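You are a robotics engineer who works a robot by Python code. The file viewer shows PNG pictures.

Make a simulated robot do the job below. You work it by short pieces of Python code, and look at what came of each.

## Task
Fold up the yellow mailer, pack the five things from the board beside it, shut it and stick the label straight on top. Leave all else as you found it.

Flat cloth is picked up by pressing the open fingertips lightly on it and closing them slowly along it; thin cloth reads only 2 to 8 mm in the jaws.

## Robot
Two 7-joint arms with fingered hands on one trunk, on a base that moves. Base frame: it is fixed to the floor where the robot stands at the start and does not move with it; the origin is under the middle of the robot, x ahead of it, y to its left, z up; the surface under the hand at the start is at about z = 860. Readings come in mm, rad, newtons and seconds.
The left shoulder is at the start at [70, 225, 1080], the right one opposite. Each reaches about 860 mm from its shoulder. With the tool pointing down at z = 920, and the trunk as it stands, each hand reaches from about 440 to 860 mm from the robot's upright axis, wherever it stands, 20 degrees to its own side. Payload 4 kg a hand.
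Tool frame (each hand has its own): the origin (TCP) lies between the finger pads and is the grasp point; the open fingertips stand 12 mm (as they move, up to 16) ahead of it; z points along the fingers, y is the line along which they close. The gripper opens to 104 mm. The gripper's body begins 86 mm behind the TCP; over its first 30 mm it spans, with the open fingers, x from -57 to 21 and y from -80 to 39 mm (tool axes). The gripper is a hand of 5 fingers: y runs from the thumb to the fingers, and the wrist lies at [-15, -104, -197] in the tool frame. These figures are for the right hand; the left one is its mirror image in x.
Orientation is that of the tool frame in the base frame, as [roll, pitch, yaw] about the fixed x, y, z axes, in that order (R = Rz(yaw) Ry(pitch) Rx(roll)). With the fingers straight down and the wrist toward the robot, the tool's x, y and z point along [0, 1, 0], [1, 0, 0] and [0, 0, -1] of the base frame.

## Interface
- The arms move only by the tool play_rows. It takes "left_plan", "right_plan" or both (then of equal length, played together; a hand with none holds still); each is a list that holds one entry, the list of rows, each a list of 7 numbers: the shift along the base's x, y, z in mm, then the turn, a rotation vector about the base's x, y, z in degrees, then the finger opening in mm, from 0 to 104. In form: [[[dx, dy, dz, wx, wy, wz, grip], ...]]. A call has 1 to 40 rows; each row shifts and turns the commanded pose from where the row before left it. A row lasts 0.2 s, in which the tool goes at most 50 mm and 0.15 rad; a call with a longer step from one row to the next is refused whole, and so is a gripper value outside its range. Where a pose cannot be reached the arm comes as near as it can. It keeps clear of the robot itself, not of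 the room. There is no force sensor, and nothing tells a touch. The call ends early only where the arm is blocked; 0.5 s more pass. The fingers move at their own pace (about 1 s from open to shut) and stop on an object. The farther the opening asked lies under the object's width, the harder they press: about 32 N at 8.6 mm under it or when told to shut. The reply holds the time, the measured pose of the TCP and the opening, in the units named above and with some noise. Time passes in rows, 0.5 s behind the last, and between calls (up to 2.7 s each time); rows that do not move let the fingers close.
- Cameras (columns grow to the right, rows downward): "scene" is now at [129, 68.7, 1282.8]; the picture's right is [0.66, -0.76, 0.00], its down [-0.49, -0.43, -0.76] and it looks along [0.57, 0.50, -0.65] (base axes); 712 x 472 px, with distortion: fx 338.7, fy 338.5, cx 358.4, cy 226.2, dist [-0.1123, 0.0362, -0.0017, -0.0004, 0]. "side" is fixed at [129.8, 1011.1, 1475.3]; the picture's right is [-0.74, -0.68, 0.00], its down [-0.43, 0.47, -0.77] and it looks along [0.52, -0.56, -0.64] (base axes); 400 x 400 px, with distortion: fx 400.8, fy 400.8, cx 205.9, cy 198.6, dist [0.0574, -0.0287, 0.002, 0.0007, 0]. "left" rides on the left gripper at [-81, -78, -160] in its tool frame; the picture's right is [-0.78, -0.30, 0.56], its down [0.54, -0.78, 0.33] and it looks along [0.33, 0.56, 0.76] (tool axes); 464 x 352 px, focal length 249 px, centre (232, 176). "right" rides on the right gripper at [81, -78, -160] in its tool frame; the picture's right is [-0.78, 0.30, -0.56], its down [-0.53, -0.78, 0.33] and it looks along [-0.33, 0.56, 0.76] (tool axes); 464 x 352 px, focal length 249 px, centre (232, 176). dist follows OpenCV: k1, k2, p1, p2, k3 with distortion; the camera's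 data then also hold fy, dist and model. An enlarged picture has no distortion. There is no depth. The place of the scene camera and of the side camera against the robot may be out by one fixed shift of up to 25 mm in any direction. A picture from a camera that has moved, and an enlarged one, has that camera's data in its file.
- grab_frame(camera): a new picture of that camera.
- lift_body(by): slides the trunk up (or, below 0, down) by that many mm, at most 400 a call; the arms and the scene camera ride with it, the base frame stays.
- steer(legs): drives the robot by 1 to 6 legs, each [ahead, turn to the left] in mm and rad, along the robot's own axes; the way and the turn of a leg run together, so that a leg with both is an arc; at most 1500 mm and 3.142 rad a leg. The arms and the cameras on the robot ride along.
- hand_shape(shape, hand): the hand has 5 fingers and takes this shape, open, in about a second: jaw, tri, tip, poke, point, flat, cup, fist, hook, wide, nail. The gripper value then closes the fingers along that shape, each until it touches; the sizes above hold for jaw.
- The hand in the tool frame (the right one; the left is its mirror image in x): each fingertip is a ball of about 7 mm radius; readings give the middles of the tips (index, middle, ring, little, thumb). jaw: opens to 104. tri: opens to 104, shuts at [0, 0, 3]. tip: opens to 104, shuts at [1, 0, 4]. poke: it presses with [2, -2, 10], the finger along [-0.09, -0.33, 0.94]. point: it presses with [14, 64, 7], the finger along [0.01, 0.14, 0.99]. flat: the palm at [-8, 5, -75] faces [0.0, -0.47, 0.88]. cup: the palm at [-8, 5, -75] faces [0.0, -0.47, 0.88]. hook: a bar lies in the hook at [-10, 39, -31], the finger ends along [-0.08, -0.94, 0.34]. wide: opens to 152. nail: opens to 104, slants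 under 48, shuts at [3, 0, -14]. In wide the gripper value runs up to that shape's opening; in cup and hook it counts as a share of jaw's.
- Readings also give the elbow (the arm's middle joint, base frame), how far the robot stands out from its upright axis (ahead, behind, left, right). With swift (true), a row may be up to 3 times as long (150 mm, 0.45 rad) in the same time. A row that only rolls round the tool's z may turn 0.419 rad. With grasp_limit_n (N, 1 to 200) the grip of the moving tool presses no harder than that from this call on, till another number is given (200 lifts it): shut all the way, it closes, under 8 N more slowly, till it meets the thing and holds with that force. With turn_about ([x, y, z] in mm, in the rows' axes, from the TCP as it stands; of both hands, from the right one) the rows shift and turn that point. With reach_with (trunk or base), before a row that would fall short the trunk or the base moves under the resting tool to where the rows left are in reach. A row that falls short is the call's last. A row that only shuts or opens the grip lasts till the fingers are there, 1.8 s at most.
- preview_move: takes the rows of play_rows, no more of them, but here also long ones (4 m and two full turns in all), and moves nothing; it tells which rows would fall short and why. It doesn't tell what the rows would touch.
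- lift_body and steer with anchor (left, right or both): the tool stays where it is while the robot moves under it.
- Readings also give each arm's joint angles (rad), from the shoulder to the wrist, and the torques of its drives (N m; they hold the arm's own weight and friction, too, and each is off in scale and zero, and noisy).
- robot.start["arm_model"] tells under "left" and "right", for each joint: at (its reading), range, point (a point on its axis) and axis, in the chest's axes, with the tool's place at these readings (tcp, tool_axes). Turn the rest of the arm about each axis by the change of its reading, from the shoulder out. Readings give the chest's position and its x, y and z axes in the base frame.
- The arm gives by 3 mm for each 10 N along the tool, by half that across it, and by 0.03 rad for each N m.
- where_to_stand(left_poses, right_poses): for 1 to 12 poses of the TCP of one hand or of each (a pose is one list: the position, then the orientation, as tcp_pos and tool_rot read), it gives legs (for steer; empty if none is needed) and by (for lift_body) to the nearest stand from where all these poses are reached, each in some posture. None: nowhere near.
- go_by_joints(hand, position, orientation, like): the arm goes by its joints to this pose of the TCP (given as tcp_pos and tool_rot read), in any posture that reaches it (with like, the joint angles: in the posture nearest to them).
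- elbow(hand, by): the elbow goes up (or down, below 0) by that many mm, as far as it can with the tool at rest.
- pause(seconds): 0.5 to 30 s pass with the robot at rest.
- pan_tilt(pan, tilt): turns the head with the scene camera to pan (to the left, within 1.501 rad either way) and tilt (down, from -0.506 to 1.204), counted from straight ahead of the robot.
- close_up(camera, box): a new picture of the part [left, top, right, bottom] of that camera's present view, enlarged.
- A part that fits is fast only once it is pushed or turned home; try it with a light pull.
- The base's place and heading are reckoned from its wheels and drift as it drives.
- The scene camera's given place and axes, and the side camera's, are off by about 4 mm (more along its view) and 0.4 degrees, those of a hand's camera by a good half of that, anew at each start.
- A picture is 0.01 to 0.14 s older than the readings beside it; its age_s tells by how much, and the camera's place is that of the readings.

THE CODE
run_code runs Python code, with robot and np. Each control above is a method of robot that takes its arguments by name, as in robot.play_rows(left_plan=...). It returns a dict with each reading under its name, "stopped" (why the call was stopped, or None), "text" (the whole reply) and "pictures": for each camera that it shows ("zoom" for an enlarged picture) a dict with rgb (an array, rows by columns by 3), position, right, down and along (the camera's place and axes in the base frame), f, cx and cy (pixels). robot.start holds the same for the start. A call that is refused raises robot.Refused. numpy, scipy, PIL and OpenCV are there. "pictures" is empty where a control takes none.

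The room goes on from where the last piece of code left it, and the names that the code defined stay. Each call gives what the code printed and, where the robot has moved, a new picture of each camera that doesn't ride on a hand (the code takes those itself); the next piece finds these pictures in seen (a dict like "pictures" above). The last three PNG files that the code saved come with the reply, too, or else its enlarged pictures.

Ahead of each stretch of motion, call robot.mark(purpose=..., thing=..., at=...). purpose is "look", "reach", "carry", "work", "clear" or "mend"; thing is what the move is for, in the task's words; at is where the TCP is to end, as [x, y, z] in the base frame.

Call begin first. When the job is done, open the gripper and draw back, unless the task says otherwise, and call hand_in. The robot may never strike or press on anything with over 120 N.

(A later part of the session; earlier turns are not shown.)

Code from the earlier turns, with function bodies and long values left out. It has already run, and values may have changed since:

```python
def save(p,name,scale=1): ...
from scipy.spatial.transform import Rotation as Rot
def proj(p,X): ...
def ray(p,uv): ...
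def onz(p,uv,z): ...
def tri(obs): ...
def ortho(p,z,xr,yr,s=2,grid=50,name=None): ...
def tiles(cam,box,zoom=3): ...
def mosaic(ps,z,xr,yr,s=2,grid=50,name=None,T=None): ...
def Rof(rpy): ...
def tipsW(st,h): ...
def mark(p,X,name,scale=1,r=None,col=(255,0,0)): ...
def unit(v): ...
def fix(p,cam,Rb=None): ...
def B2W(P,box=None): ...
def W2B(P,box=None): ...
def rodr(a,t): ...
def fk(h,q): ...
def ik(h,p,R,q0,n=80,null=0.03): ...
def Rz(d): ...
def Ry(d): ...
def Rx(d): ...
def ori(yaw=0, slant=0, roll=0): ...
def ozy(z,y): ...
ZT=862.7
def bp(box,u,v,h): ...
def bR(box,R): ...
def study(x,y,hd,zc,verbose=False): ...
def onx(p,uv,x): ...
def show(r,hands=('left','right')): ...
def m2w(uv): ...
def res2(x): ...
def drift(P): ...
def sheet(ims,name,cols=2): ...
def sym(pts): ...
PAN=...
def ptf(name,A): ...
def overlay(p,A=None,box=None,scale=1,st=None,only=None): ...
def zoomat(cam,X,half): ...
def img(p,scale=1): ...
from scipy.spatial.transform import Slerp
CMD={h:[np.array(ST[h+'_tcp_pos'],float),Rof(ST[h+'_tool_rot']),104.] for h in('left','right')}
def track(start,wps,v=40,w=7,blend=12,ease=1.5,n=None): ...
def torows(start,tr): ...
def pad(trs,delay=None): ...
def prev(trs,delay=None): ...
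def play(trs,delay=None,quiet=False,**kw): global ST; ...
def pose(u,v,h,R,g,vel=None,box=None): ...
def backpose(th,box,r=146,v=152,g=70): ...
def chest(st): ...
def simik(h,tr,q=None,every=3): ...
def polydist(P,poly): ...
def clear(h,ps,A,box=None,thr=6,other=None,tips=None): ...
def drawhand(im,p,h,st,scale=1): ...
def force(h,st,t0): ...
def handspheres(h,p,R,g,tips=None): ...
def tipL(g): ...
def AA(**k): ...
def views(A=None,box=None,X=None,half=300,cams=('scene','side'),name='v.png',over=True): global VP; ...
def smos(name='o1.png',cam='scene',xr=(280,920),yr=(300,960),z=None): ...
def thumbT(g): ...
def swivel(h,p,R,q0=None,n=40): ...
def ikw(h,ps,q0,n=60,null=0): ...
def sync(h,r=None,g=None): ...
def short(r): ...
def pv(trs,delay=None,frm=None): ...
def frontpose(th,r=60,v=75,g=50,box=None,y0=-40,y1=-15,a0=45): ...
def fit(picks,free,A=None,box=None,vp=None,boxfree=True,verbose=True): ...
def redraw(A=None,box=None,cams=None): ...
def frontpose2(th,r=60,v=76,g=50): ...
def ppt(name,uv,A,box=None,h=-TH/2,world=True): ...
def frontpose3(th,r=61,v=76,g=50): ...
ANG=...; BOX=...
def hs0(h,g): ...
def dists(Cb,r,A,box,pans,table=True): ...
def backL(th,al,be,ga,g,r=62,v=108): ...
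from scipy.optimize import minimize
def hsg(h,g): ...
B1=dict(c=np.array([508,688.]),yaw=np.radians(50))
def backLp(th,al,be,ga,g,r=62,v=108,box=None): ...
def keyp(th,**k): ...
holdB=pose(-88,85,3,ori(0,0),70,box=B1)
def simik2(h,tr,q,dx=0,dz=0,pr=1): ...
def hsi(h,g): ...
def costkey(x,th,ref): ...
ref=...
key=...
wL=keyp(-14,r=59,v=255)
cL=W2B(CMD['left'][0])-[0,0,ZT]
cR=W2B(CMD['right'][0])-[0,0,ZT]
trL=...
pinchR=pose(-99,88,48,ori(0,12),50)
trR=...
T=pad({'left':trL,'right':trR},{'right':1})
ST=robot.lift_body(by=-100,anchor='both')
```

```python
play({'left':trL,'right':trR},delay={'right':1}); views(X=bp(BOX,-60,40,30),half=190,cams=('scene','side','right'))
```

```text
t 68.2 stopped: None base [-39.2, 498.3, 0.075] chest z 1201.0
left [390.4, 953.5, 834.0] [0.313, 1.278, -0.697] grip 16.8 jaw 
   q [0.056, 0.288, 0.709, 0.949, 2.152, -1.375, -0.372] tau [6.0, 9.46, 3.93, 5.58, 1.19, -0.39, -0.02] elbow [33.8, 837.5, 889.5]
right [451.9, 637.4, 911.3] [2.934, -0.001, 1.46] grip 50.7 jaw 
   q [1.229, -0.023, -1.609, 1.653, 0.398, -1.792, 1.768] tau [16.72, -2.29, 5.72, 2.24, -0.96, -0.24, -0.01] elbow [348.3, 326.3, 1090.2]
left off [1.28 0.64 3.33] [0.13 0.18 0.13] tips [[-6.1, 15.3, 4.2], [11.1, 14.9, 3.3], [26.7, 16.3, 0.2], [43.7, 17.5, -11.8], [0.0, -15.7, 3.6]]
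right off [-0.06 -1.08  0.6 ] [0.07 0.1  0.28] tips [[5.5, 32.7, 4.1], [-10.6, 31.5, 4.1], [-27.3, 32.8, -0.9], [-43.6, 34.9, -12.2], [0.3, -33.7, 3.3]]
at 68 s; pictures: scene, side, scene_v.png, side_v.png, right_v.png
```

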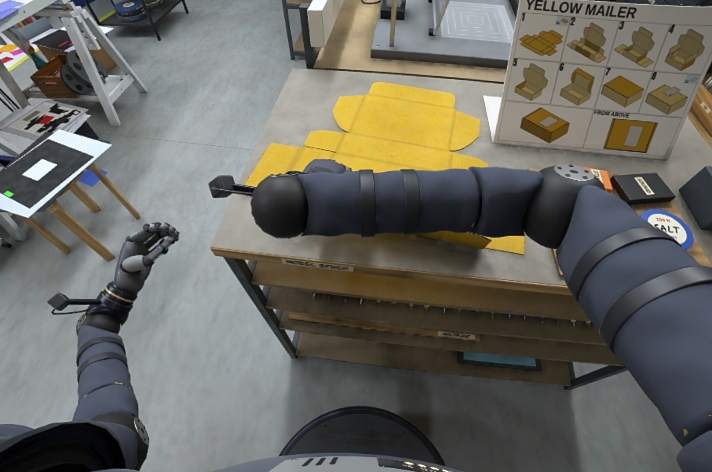

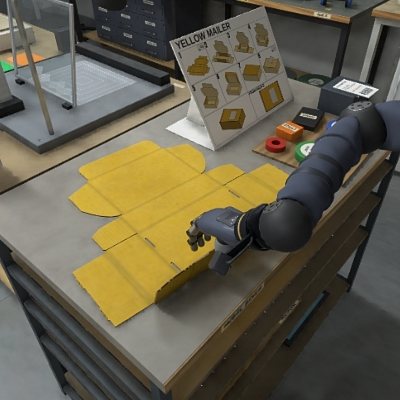

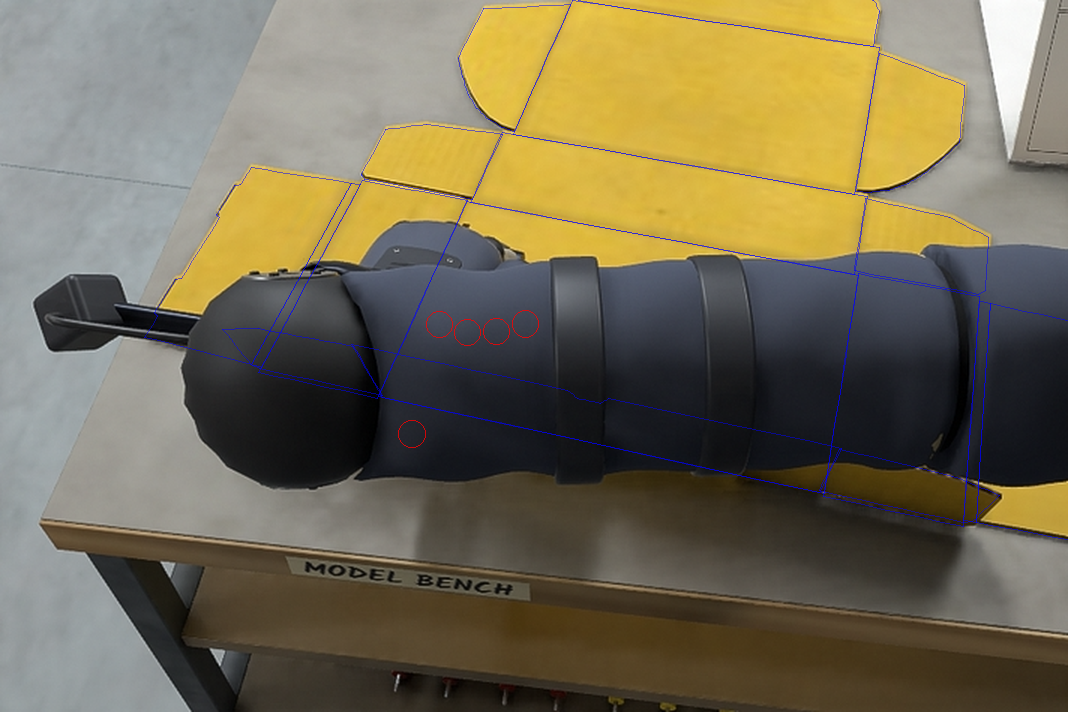

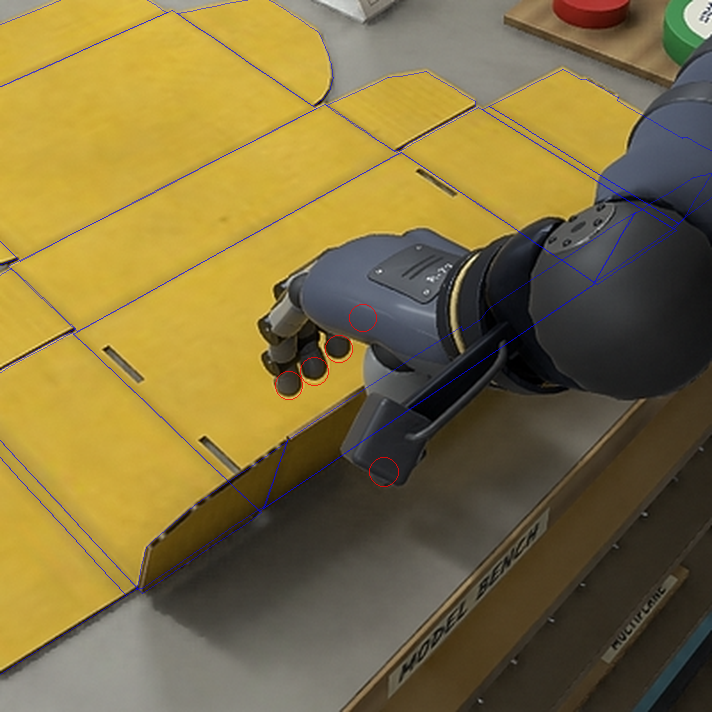

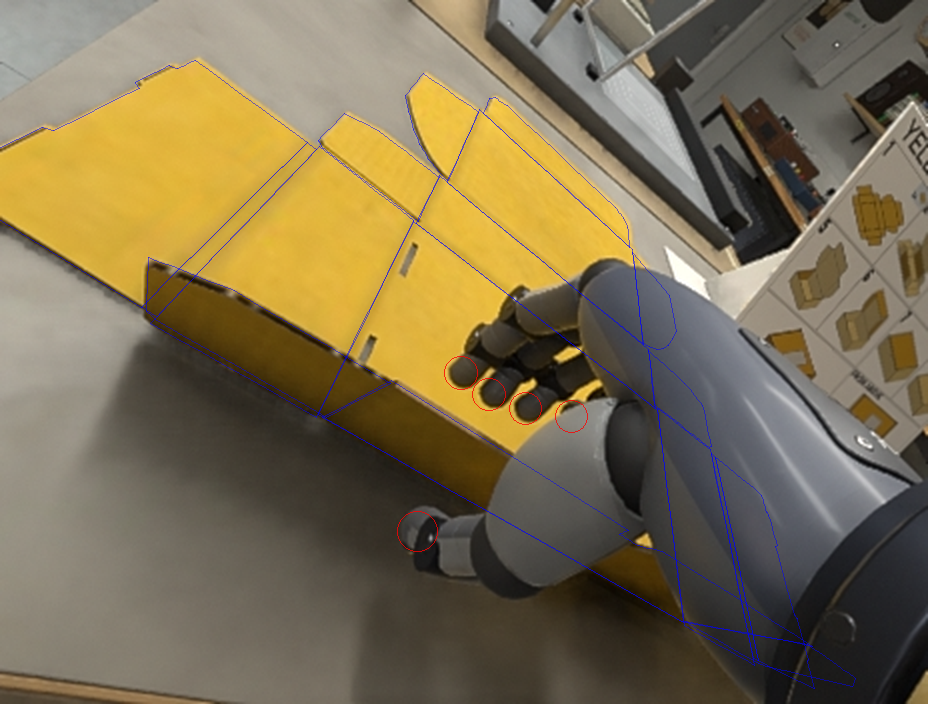

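```python
CMD['left'][0]=CMD['left'][0]+[0,0,1.5]
B1=dict(c=np.array([508,700.]),yaw=np.radians(50))
def bmix(a,b,f): return dict(c=a['c']*(1-f)+b['c']*f,yaw=a['yaw']*(1-f)+b['yaw']*f)
def gripto(h,g,**kw): return play({h:[(CMD[h][0],CMD[h][1],g)]},quiet=True,**kw)
robot.mark(purpose='reach',thing="the yellow mailer's front wall",at=list(pinchR[0].round()))
r=gripto('right',0); print(r['right_grip_width'])
tr=track(CMD['right'],[pose(-99,88,48+5*min(1,f*8),ori(0,12),0,box=bmix(BOX,B1,f)) for f in np.linspace(0,1,9)[1:]],v=20,w=4.5,ease=2.5,blend=5)
robot.mark(purpose='carry',thing='the yellow mailer',at=list(tr[-1][0].round()))
play({'right':tr}); views(box=B1,X=bp(B1,40,30,0),half=330,cams=('scene','side','right'))
```

```text
left off [1.48 0.64 1.93] [0.13 0.18 0.13] tips 
right off [ 0.04 -1.18  0.4 ] [-0.27  0.19  0.28] tips [[6.2, 2.3, 3.2], [-10.1, 3.0, 3.1], [-28.1, 2.7, 0.7], [-41.9, 2.4, -11.7], [-0.5, -9.9, 3.1]]
0.1
t 74.3 stopped: None base [-39.2, 498.3, 0.075] chest z 1199.4
left [390.6, 953.5, 834.1] [0.313, 1.278, -0.697] grip 16.8 jaw 
   q [0.054, 0.286, 0.709, 0.956, 2.152, -1.374, -0.367] tau [6.31, 8.8, 3.94, 5.31, 1.19, -0.47, -0.04] elbow [31.4, 838.4, 889.1]
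right [376.9, 680.4, 915.9] [2.93, -0.002, 2.443] grip 0.1 jaw 
   q [1.344, 0.195, -1.726, 1.936, 0.494, -1.058, 1.232] tau [16.65, -0.91, 6.28, 2.49, -0.73, 0.43, -0.07] elbow [358.8, 259.8, 1123.6]
left off [1.48 0.64 1.93] [0.13 0.18 0.13] tips 
right off [-0.05 -0.33  0.2 ] [ 0.17  0.01 -0.03] tips [[6.8, 5.8, 4.5], [-10.2, 0.3, 2.6], [-26.3, -4.2, -3.0], [-41.9, 2.4, -11.7], [3.4, -6.3, 1.8]]
at 74 s; pictures: scene, side, scene_v.png, side_v.png, right_v.png
```

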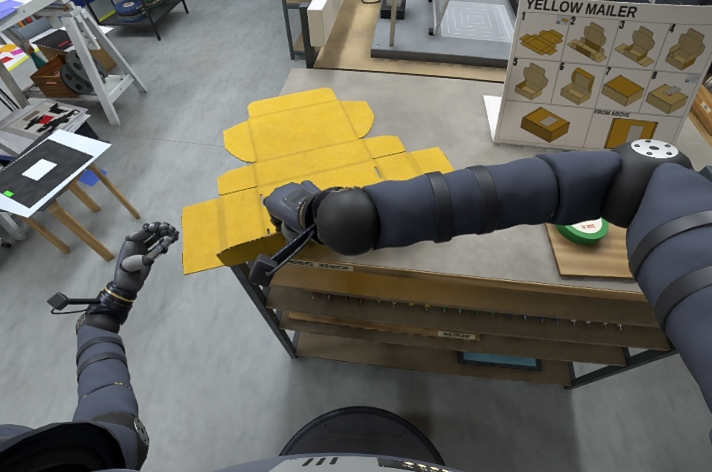

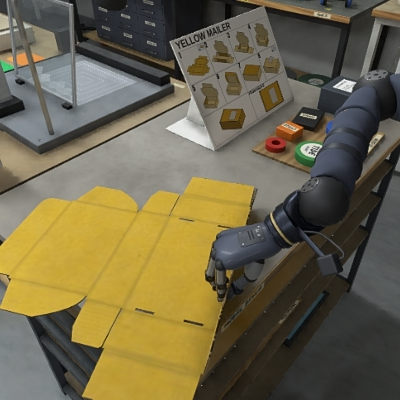

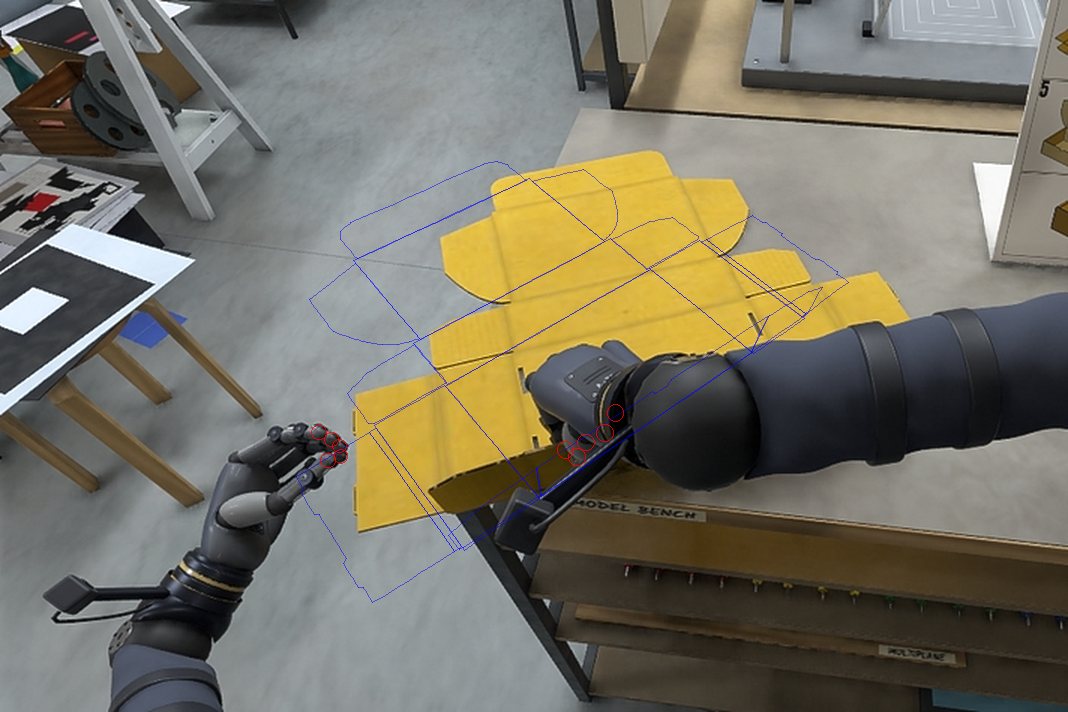

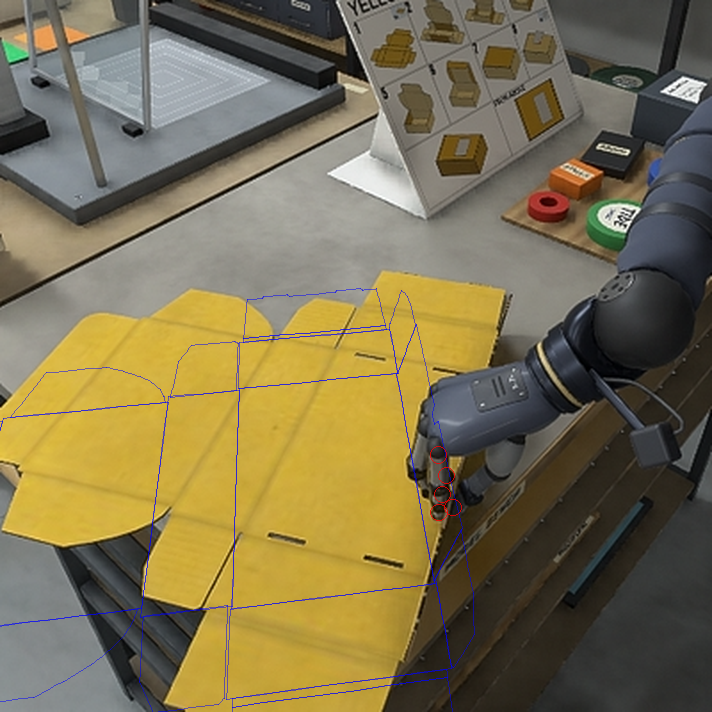

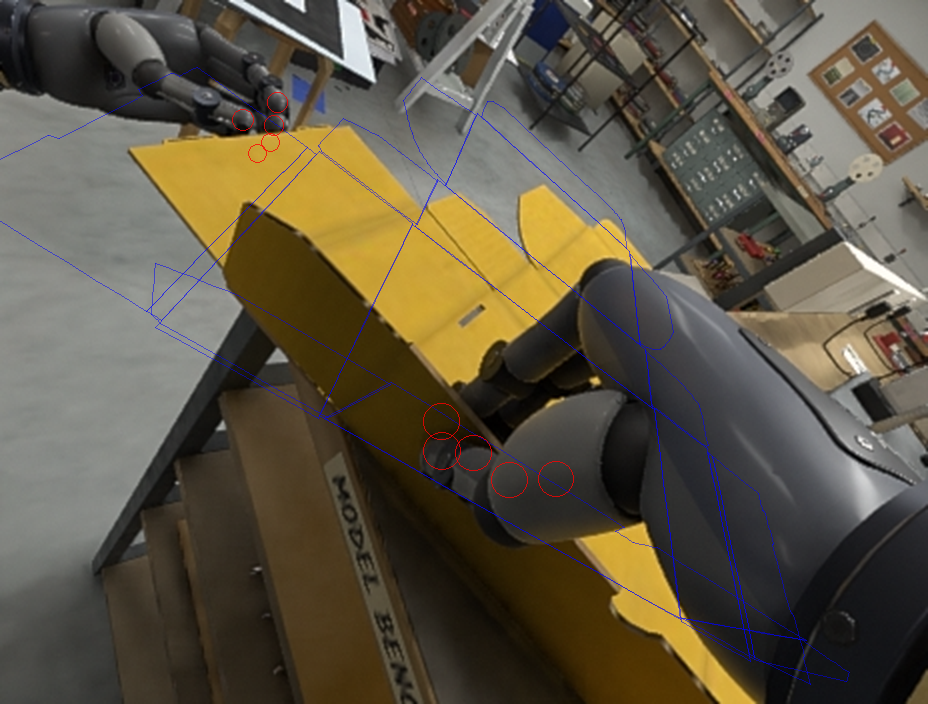

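```python
pk=[('scene',(359,531),'inL',(-78.4,280),0),('scene',(356,393),'inL',(78.4,280),0),('scene',(441,237),'flL',(293.3,181.4),0),('scene',(733,180),'flR',(293.3,-181.4),0),('scene',(877,272),'inR',(78.4,-280),0),('scene',(429,489),'efL',(-139.4,205.4)),('scene',(756,324),'floor',(44.6,-122.2),0),
('side',(286,538),'floor',(44.6,122.2),0),('side',(383,561),'floor',(-44.6,122.2),0),('side',(370,356),'floor',(44.6,-122.2),0),('side',(381,271),'inR',(78.4,-280),0),('side',(2,529),'flL',(293.3,181.4),0),('side',(191,290),'flR',(293.3,-181.4),0),
('right',(129,149),'inL',(-78.4,280),0),('right',(349,126),'inL',(78.4,280),0),('right',(247,203),'efL',(-139.4,205.4)),('right',(471,316),'floor',(44.6,122.2),0),('right',(411,344),'front',(-157.6,126))]
a,b=fit(pk,['front','roll','pitch','dz','back','outL'],ANG,dict(c=np.array([510,650.]),yaw=np.radians(28)))
redraw(a,b); print(W2B(tipsW(ST,'right'),b)-[0,0,ZT])
```

```text
box [496.5  643.37] 26.8 {'front': 80.6, 'roll': 0.2, 'pitch': 0.2, 'dz': 0.5, 'back': 0.1, 'outL': -0.1} res mm [0.22 0.54 0.83 0.95 0.25 0.19 0.5  0.53 0.19 1.08 1.19 0.72 0.91 0.42 0.44 1.27 0.85 0.68]
[[-86.66  95.83  50.03]
 [-85.28  77.93  50.7 ]
 [-84.07  60.93  55.2 ]
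 [-73.67  48.39  65.06]
 [-96.72  87.83  50.12]]
at 74 s; pictures: scene_v.png, side_v.png, right_v.png
```

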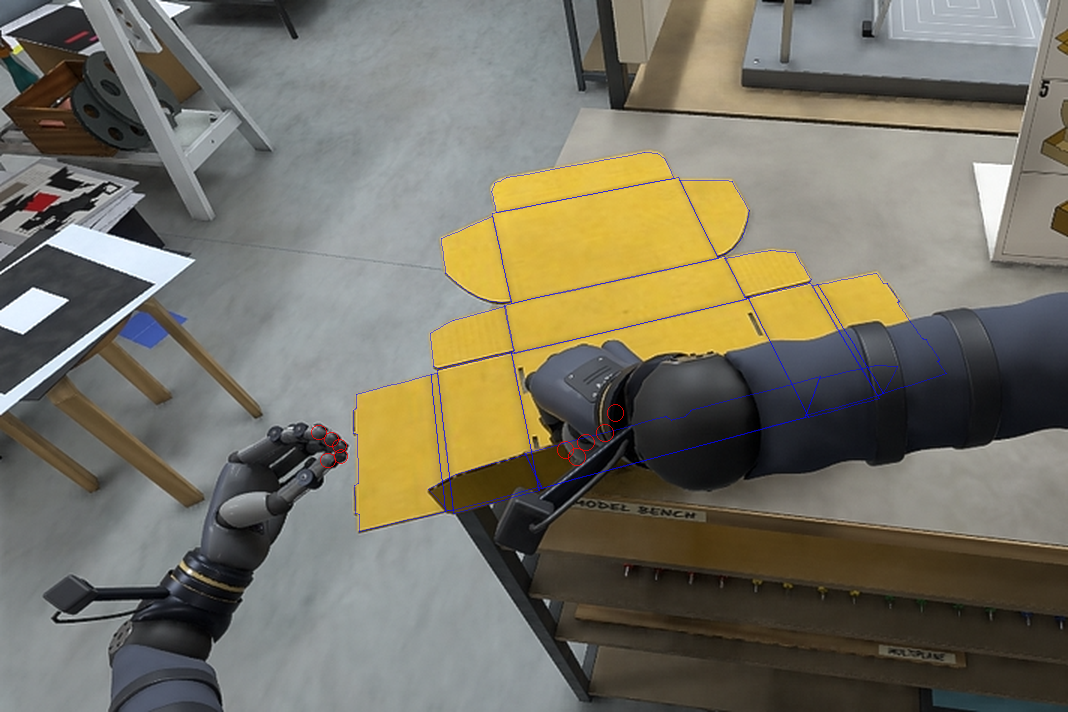

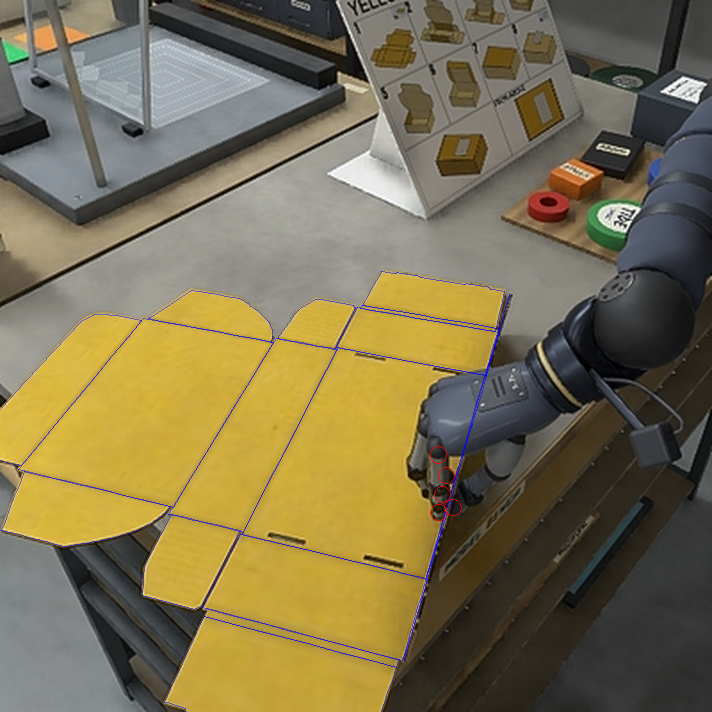

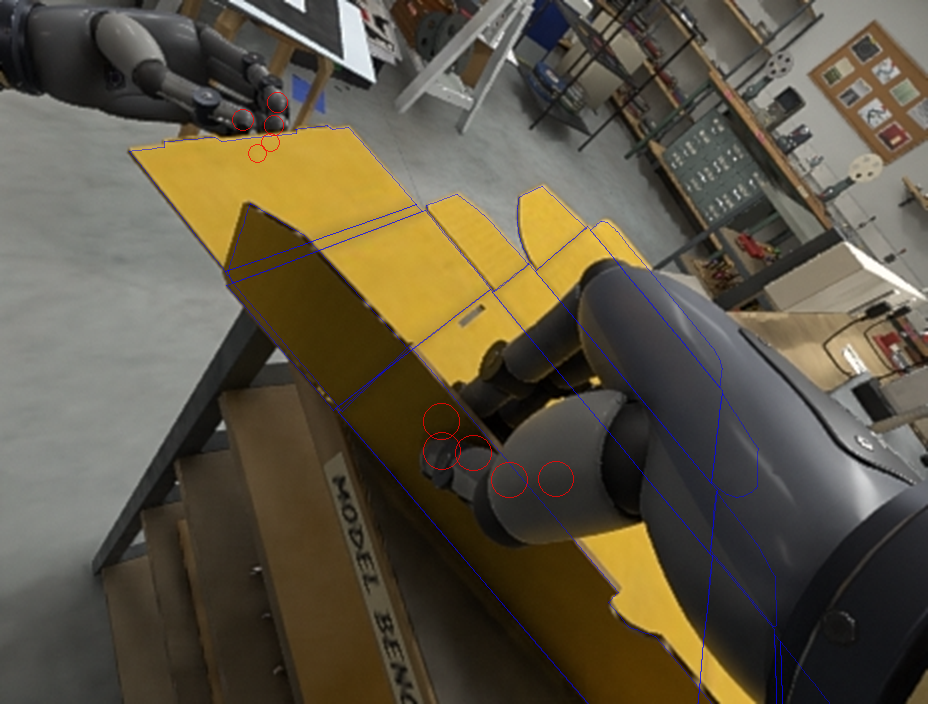

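```python
BOX=b; ANG.update(front=80)
def meas(h): return [np.array(ST[h+'_tcp_pos']),Rof(ST[h+'_tool_rot']),ST[h+'_grip_width']]
pv0=np.array([-92,90,0.]); P0=B2W(pv0,BOX)[:2]; P1=B2W(pv0,B1)[:2]; print(P0,P1)
for f in np.linspace(0,1,7):
    yw=BOX['yaw']*(1-f)+B1['yaw']*f; bb=dict(c=P0*(1-f)+P1*f-(Rz(np.degrees(yw))@pv0)[:2],yaw=yw); print(round(f,2),clear('left',meas('left'),ANG,bb,thr=20))
d=np.degrees(B1['yaw']-BOX['yaw']); piv=np.r_[P0,0]
tgt=(np.r_[P1,0]+Rz(d)@(CMD['right'][0]-piv),Rz(d)@CMD['right'][1],0)
tr=track(CMD['right'],[tgt],v=20,w=3.5,ease=2)
robot.mark(purpose='carry',thing='the yellow mailer',at=list(tgt[0].round()))
if pv({'right':tr}):
    play({'right':tr}); views(box=B1,X=bp(B1,40,30,0),half=330,cams=('scene','side','right'))
```

```text
[373.81 682.23] [379.92 687.37]
0.0 
0.17 
0.33 
0.5 
0.67 inL/thumbtip:19.0
0.83 
1.0 
9 rows; every row is in reach right 
t 76.3 stopped: None base [-39.2, 498.3, 0.075] chest z 1199.5
left [390.5, 953.5, 834.2] [0.313, 1.278, -0.697] grip 16.8 jaw 
   q [0.054, 0.286, 0.709, 0.956, 2.152, -1.374, -0.367] tau [6.31, 9.11, 3.48, 5.07, 1.12, -0.48, -0.03] elbow [31.4, 838.4, 889.1]
right [384.1, 686.9, 915.4] [2.931, 0.004, 2.848] grip 0.1 jaw 
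   q [1.497, 0.234, -1.845, 1.81, 0.843, -0.571, 0.777] tau [17.08, -0.8, 6.61, 0.84, -0.33, 0.7, -0.04] elbow [368.1, 245.2, 1170.7]
left off [1.38 0.64 2.03] [0.13 0.18 0.13] tips 
right off [ 0.7  -0.33 -0.3 ] [-0.   -0.24 -0.02] tips [[6.0, 4.9, 5.5], [-10.9, 1.3, 2.7], [-26.1, -1.3, -0.8], [-41.9, 2.4, -11.7], [2.4, -7.9, 2.4]]
at 76 s; pictures: scene, side, scene_v.png, side_v.png, right_v.png
```

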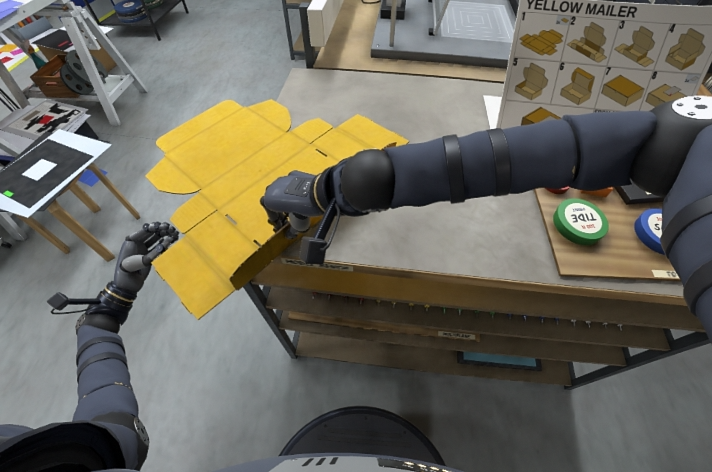

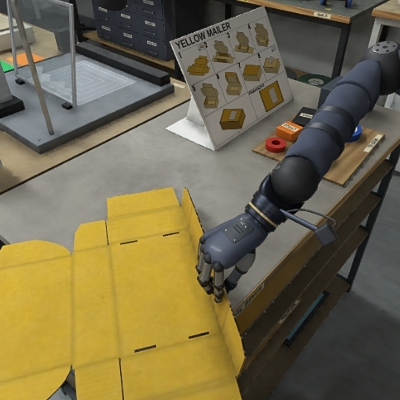

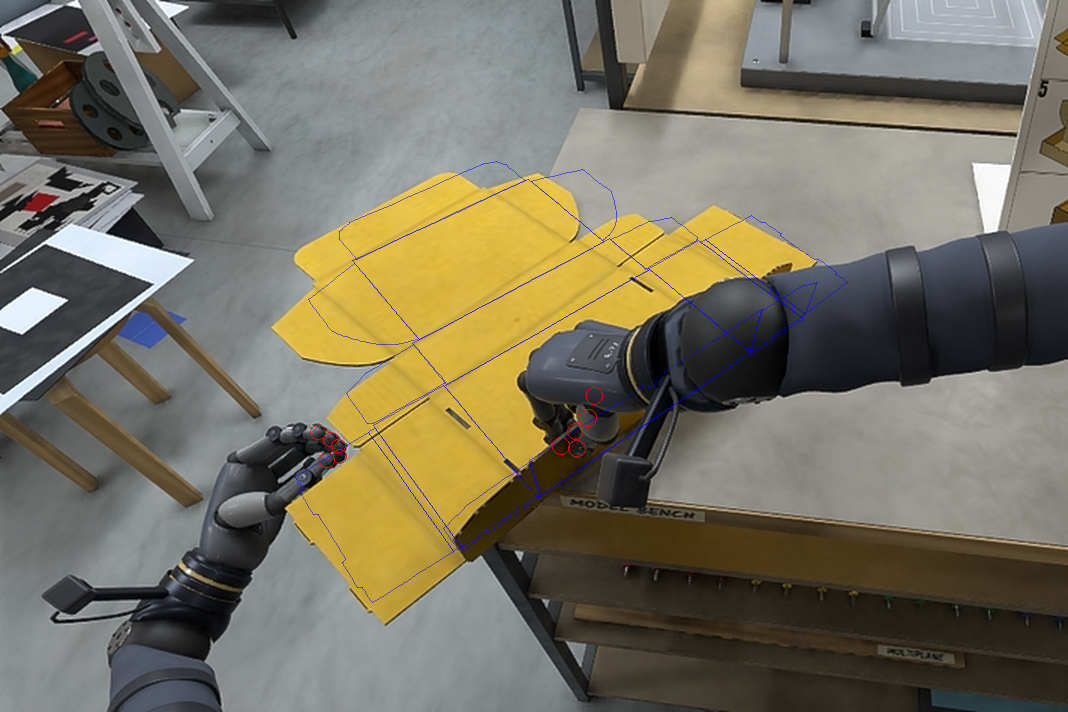

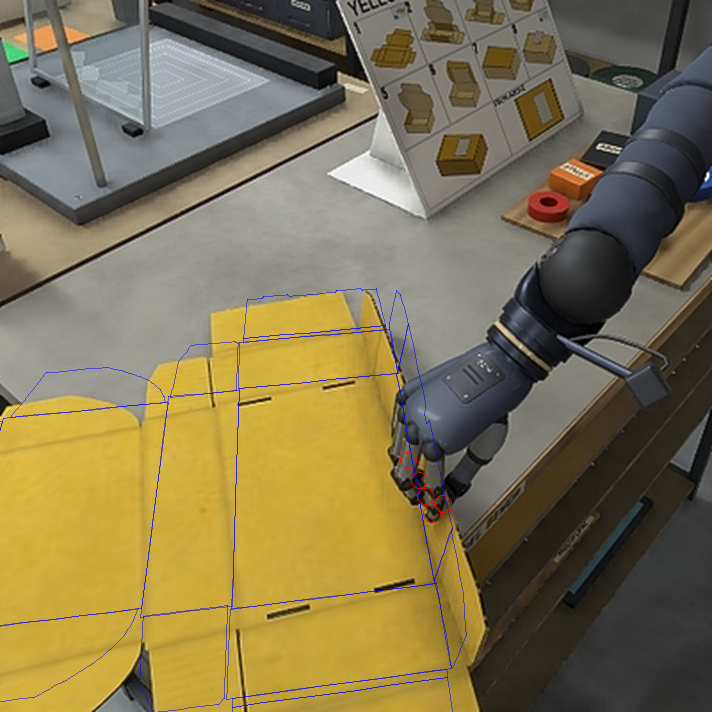

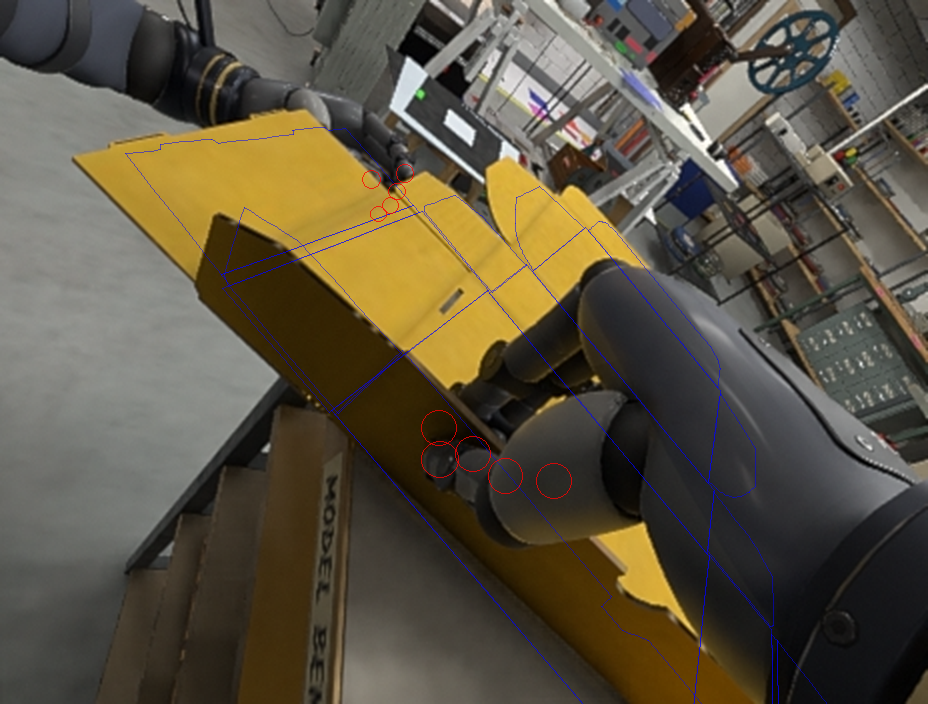

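```python
pk=[('scene',(385,624),'inL',(-78.4,280),0),('scene',(286,508),'inL',(78.4,280),0),('scene',(272,328),'flL',(293.3,181.4),0),('scene',(541,174),'flR',(293.3,-181.4),0),('scene',(714,206),'inR',(78.4,-280),0),('scene',(454,540),'efL',(-139.4,205.4)),('scene',(642,284),'floor',(44.6,-122.2),0),('scene',(458,418),'floor',(44.6,122.2),0),
('side',(288,611),'floor',(44.6,122.2),0),('side',(395,585),'floor',(-44.6,122.2),0),('side',(255,402),'floor',(44.6,-122.2),0),('side',(339,385),'floor',(-44.6,-122.2),0),('side',(211,313),'inR',(78.4,-280),0),('side',(344,293),'inR',(-78.4,-280),0),
('right',(72,159),'inL',(-78.4,280),0),('right',(309,110),'inL',(78.4,280),0),('right',(218,214),'efL',(-139.4,205.4)),('right',(452,301),'floor',(44.6,122.2),0)]
a,b=fit(pk,['front','roll','pitch','dz','back','outL'],ANG,B1)
def com(A,box):
    M=0;S=np.zeros(3)
    for k in PAN:
        P=np.array(PAN[k][3]);x,y=P.T;cr=x*np.roll(y,-1)-np.roll(x,-1)*y;ar=cr.sum()/2;cc=np.array([((x+np.roll(x,-1))*cr).sum(),((y+np.roll(y,-1))*cr).sum()])/(6*ar)
        M+=abs(ar);S+=abs(ar)*ppt(k,cc,A,box)
    return S/M,M
print(com(a,b)); print(ppt('floor',PAN['floor'][3],a,b)); print(W2B(tipsW(ST,'right'),b)-[0,0,ZT])
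```

```text
box [505.23 713.91] 56.76 {'front': 80.4, 'roll': 0.0, 'pitch': 0.2, 'dz': 1.2, 'back': -0.6, 'outL': -0.9} res mm [0.09 1.15 1.45 1.68 1.06 0.81 1.01 0.71 0.52 1.06 0.87 0.8  0.65 2.5  0.61 3.21 0.84 0.68]
(array([553.17, 787.06, 866.12]), np.float64(220288.79999999996))
[[351.54 713.83 862.89]
 [443.95 854.85 862.39]
 [658.91 713.99 862.17]
 [566.51 572.97 862.68]]
[[-84.97  93.93  48.32]
 [-84.14  76.57  50.38]
 [-82.99  61.07  53.31]
 [-77.25  46.34  64.81]
 [-96.59  86.76  48.69]]
at 76 s; pictures: none, as the robot has not moved
```

```python
BOX=b; B1=b; ANG.update(front=73.5)
holdB=pose(-88,100,2.5,ori(0,-1),70)
key={-16:(72,17,14,16),0:(68,19,2,16),20:(68,20,0,16),45:(55,20,-5,16),70:(38,18,-10,16),95:(26,16,-17,16),115:(16,14,-26,16),137:(8,13,-38,16)}
kp=lambda t,**k: keyp(t,**{**dict(r=59,v=106),**k})
trR=track(CMD['right'],[(CMD['right'][0],CMD['right'][1],40),pose(-92,96,34,ori(4,4),70,20),pose(-88,100,16,ori(0,-1),70,15),holdB+(7,)],blend=3,ease=1)
trL=track(CMD['left'],[kp(-18,v=200),kp(-12)],v=25,blend=10)
for i,p in enumerate(trL): print(i,clear('left',p,ANG,thr=8))
for th in(0,20,45,70,95,115,135): print(th,clear('left',kp(th),AA(back=th),thr=2,other=holdB))
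print('R',clear('right',pose(-88,100,10.5,ori(0,-1),70),AA(back=135),thr=15))
trA=track(trL[-1],[kp(t) for t in range(0,136,5)],v=10,w=5)
if pv({'right':trR,'left':trL+trA}):
    robot.mark(purpose='reach',thing="the yellow mailer's back wall",at=list(trL[-1][0].round()))
    play({'right':trR,'left':trL}); views(X=bp(BOX,40,80,0),half=230,cams=('scene','side','left'))
```

```text
0 
1 
2 
3 
4 
5 
6 
0 back/indextip:0.1 back/index:1.5 lid/index:1.5 lid/indextip:2.0
20 back/indextip:0.1
45 back/indextip:0.1
70 back/indextip:0.1
95 back/indextip:0.1
115 back/indextip:0.1
135 back/indextip:0.2
R floor/middletip:-1.4 floor/indextip:-0.9 floor/ringtip:3.1 floor/middle:15.0 front/thenar:2.6 front/thumb:12.9 tuck/wrist:9.8 tuck/flange:14.3 TABLE/middletip:1.3 TABLE/indextip:1.8 TABLE/ringtip:5.8 TABLE/thumbtip:11.5
36 rows; every row is in reach left 
t 79.3 stopped: None base [-39.2, 498.3, 0.075] chest z 1198.6
left [481.6, 881.2, 834.1] [0.273, 1.264, -0.635] grip 16.8 jaw 
   q [0.176, 0.098, 0.651, 1.012, 2.063, -1.143, -0.449] tau [9.1, 6.0, 2.23, 5.89, 0.98, -0.52, 0.01] elbow [78.4, 781.5, 881.5]
right [373.4, 694.2, 874.8] [3.131, -0.002, 2.56] grip 69.3 jaw 
   q [1.436, 0.066, -1.838, 1.712, 0.824, -0.901, 1.035] tau [10.92, -0.9, 0.45, -0.5, 0.36, -0.63, -0.04] elbow [368.9, 305.4, 1155.1]
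left off [ 0.7  -0.77  1.39] [-0.04 -0.03  0.06] tips [[-6.1, 15.3, 4.2], [11.1, 14.9, 3.3], [26.7, 16.3, 0.2], [43.7, 17.5, -11.8], [0.0, -15.7, 3.6]]
right off [ 0.04 -0.91  9.6 ] [ 1.41 -0.79 -0.09] tips [[6.3, 44.4, 3.7], [-11.1, 41.5, 2.3], [-27.8, 42.2, 0.2], [-43.3, 43.0, -13.4], [0.9, -42.9, 2.0]]
at 79 s; pictures: scene, side, scene_v.png, side_v.png, left_v.png
```

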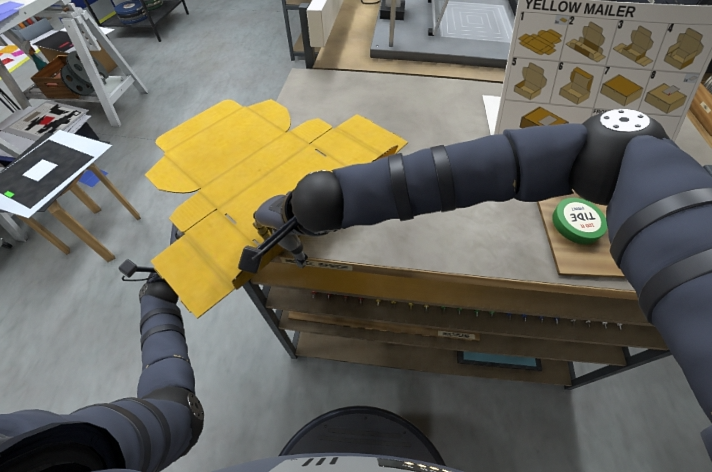

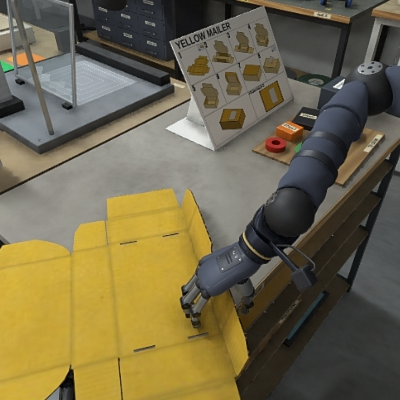

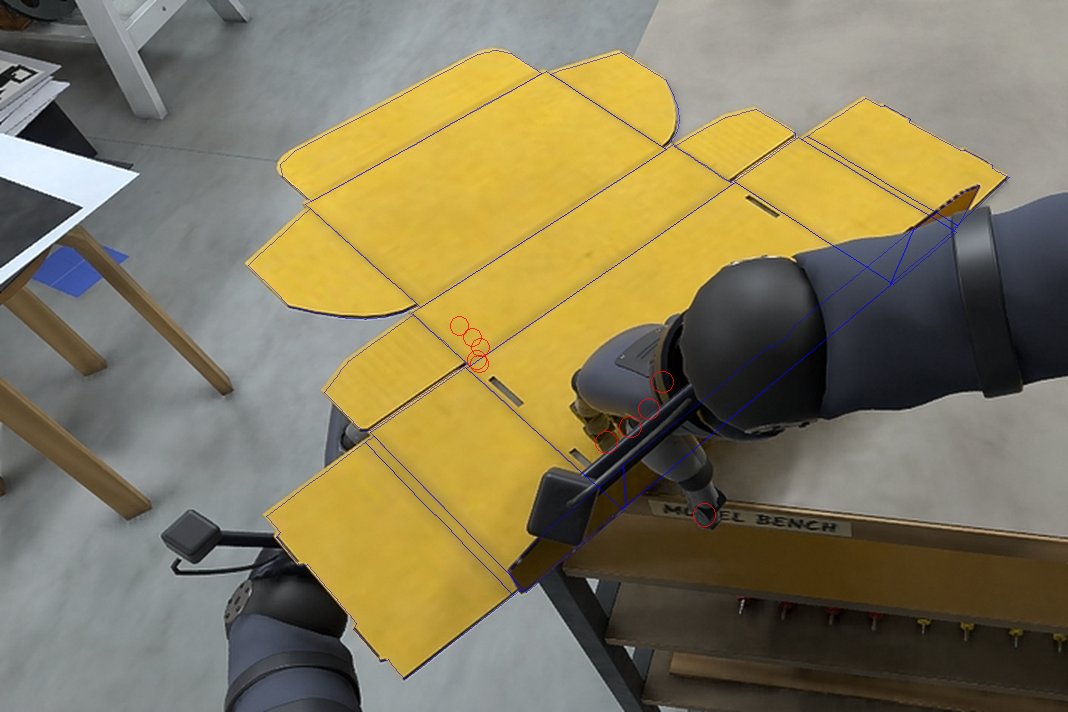

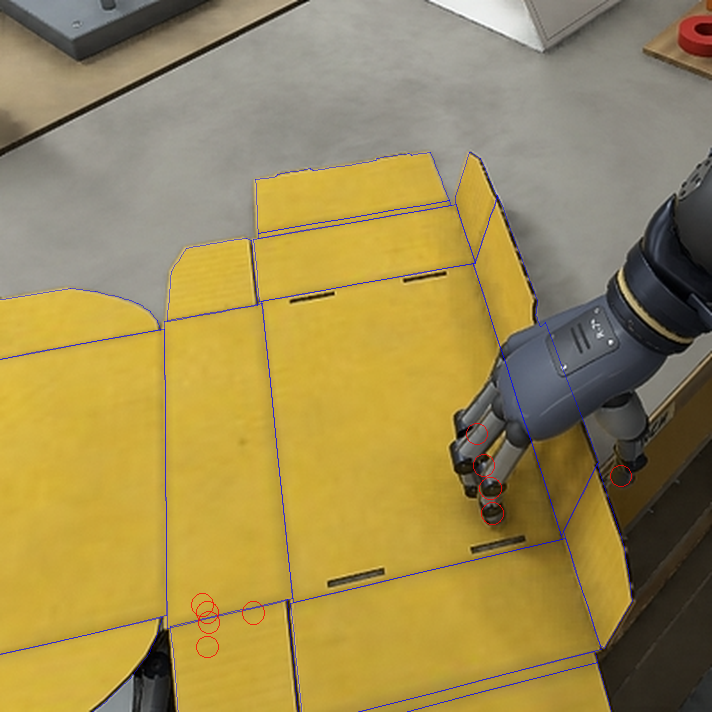

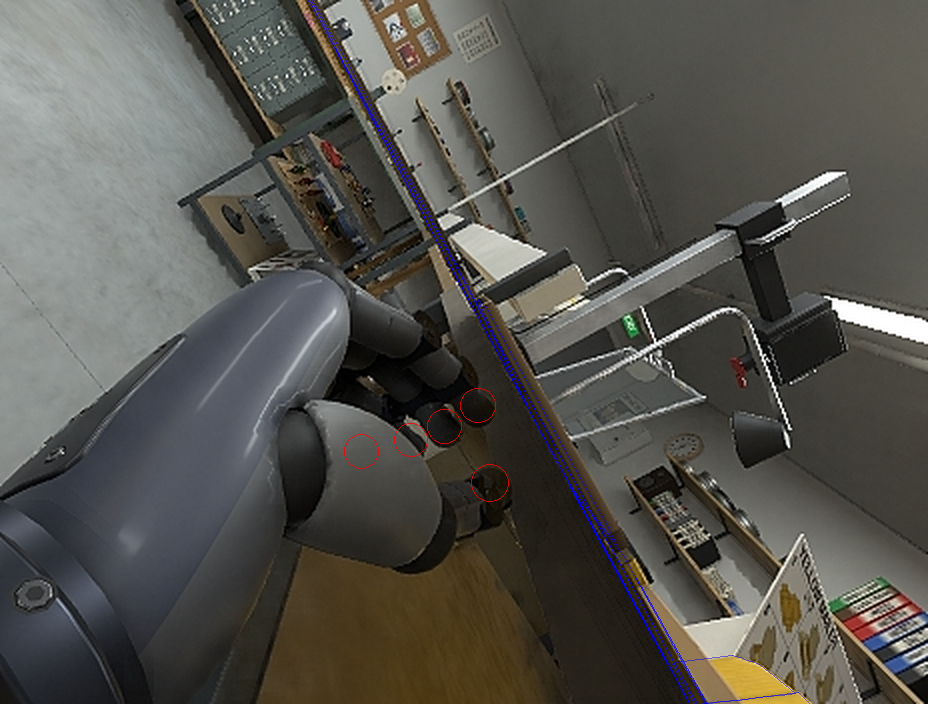

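```python
trA=track(CMD['left'],[kp(t) for t in range(0,81,5)],v=9,w=5,blend=4)
robot.mark(purpose='work',thing="the yellow mailer's back wall",at=list(kp(135)[0].round()))
play({'left':trA}); views(AA(back=78),X=bp(BOX,40,60,80),half=260,cams=('scene','side','right'))
```

```text
t 83.7 stopped: None base [-39.2, 498.3, 0.075] chest z 1199.7
left [468.4, 872.5, 908.4] [2.441, 0.378, 0.669] grip 16.2 jaw 
   q [0.358, 0.517, 0.325, 1.234, 1.691, -1.545, -0.99] tau [12.71, 8.42, 4.27, 6.62, 2.35, -0.21, 0.21] elbow [111.4, 906.3, 938.2]
right [372.4, 695.7, 876.1] [3.125, 0.003, 2.559] grip 68.8 jaw 
   q [1.436, 0.068, -1.838, 1.721, 0.812, -0.906, 1.045] tau [9.93, -0.96, -0.46, -1.7, 0.26, -0.45, -0.12] elbow [367.3, 301.7, 1153.1]
left off [ 1.71  1.54 -1.15] [0.15 0.03 0.07] tips [[-6.6, 14.0, 4.2], [11.1, 14.9, 3.3], [26.7, 16.3, 0.2], [43.7, 17.5, -11.8], [0.0, -15.7, 3.6]]
right off [-0.96  0.59 10.9 ] [ 1.54 -1.21 -0.14] tips
at 84 s; pictures: scene, side, scene_v.png, side_v.png, right_v.png
```

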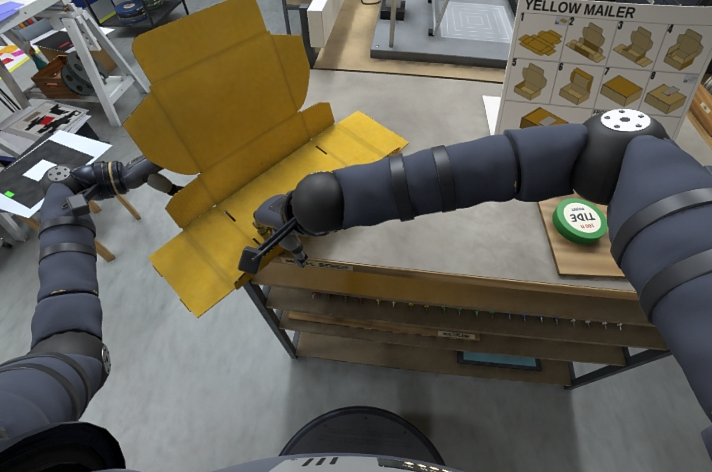

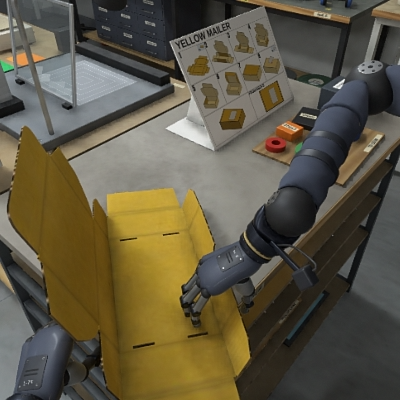

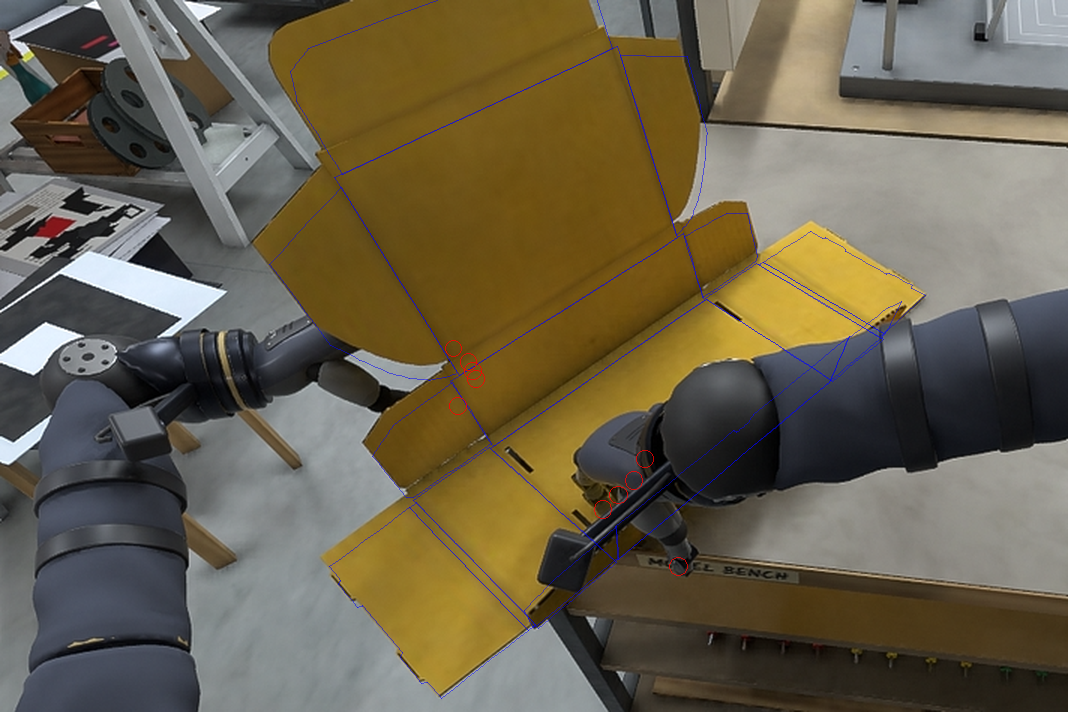

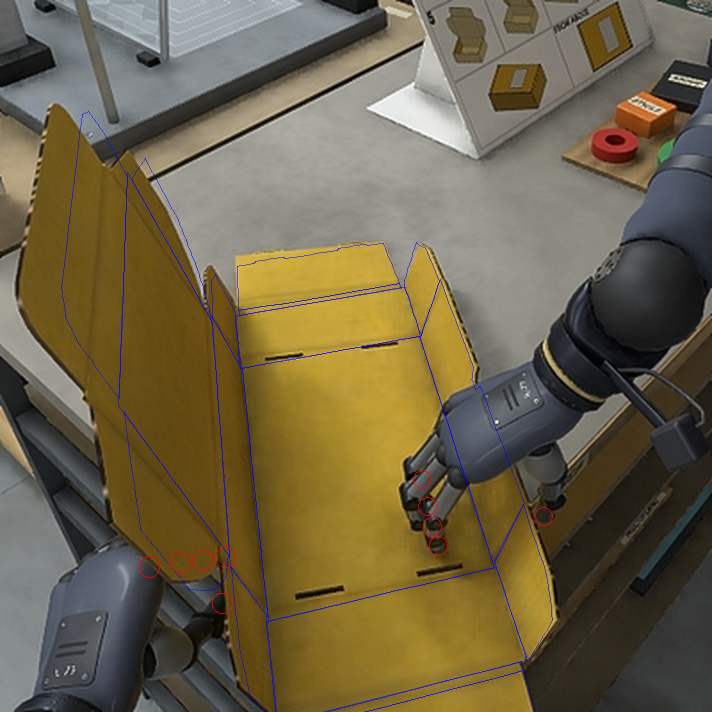

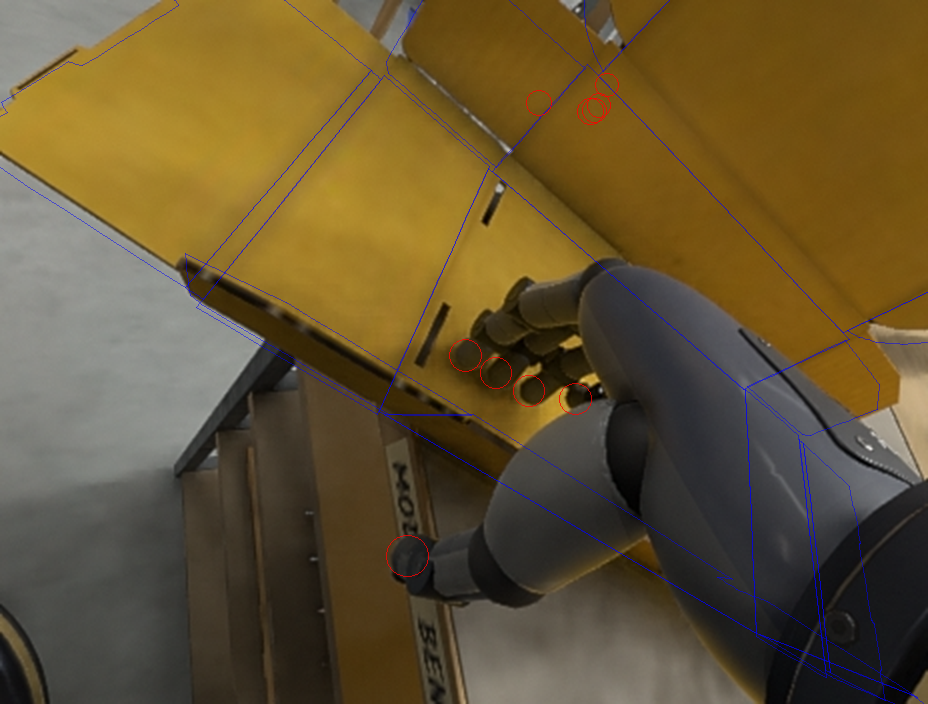

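```python
trA=track(CMD['left'],[kp(t) for t in list(range(85,135,5))+[136]],v=9,w=5,blend=4)
play({'left':trA}); views(AA(back=133),X=bp(BOX,0,60,80),half=260,cams=('scene','side','left'))
```

```text
t 86.4 stopped: None base [-39.2, 498.3, 0.075] chest z 1201.5
left [439.2, 829.5, 911.0] [3.025, -0.151, 0.759] grip 16.7 jaw 
   q [0.227, 0.644, 0.058, 1.932, 1.096, -1.426, -0.67] tau [7.61, 7.86, 5.49, 3.84, 0.97, 0.1, 0.03] elbow [72.5, 933.1, 947.1]
right [375.6, 697.7, 872.0] [3.133, 0.004, 2.561] grip 67.9 jaw 
   q [1.436, 0.061, -1.84, 1.703, 0.824, -0.899, 1.031] tau [10.49, 0.13, -0.26, 1.11, 1.05, -1.07, -0.07] elbow [367.9, 304.3, 1152.6]
left off [ 3.01  2.61 -0.47] [ 0.04 -0.41 -0.13] tips [[-6.0, 15.2, 3.1], [11.1, 14.9, 3.3], [26.7, 16.3, 0.2], [43.7, 17.5, -11.8], [0.0, -15.7, 3.6]]
right off [2.24 2.59 6.8 ] [ 1.12 -1.01 -0.03] tips
at 86 s; pictures: scene, side, scene_v.png, side_v.png, left_v.png
```

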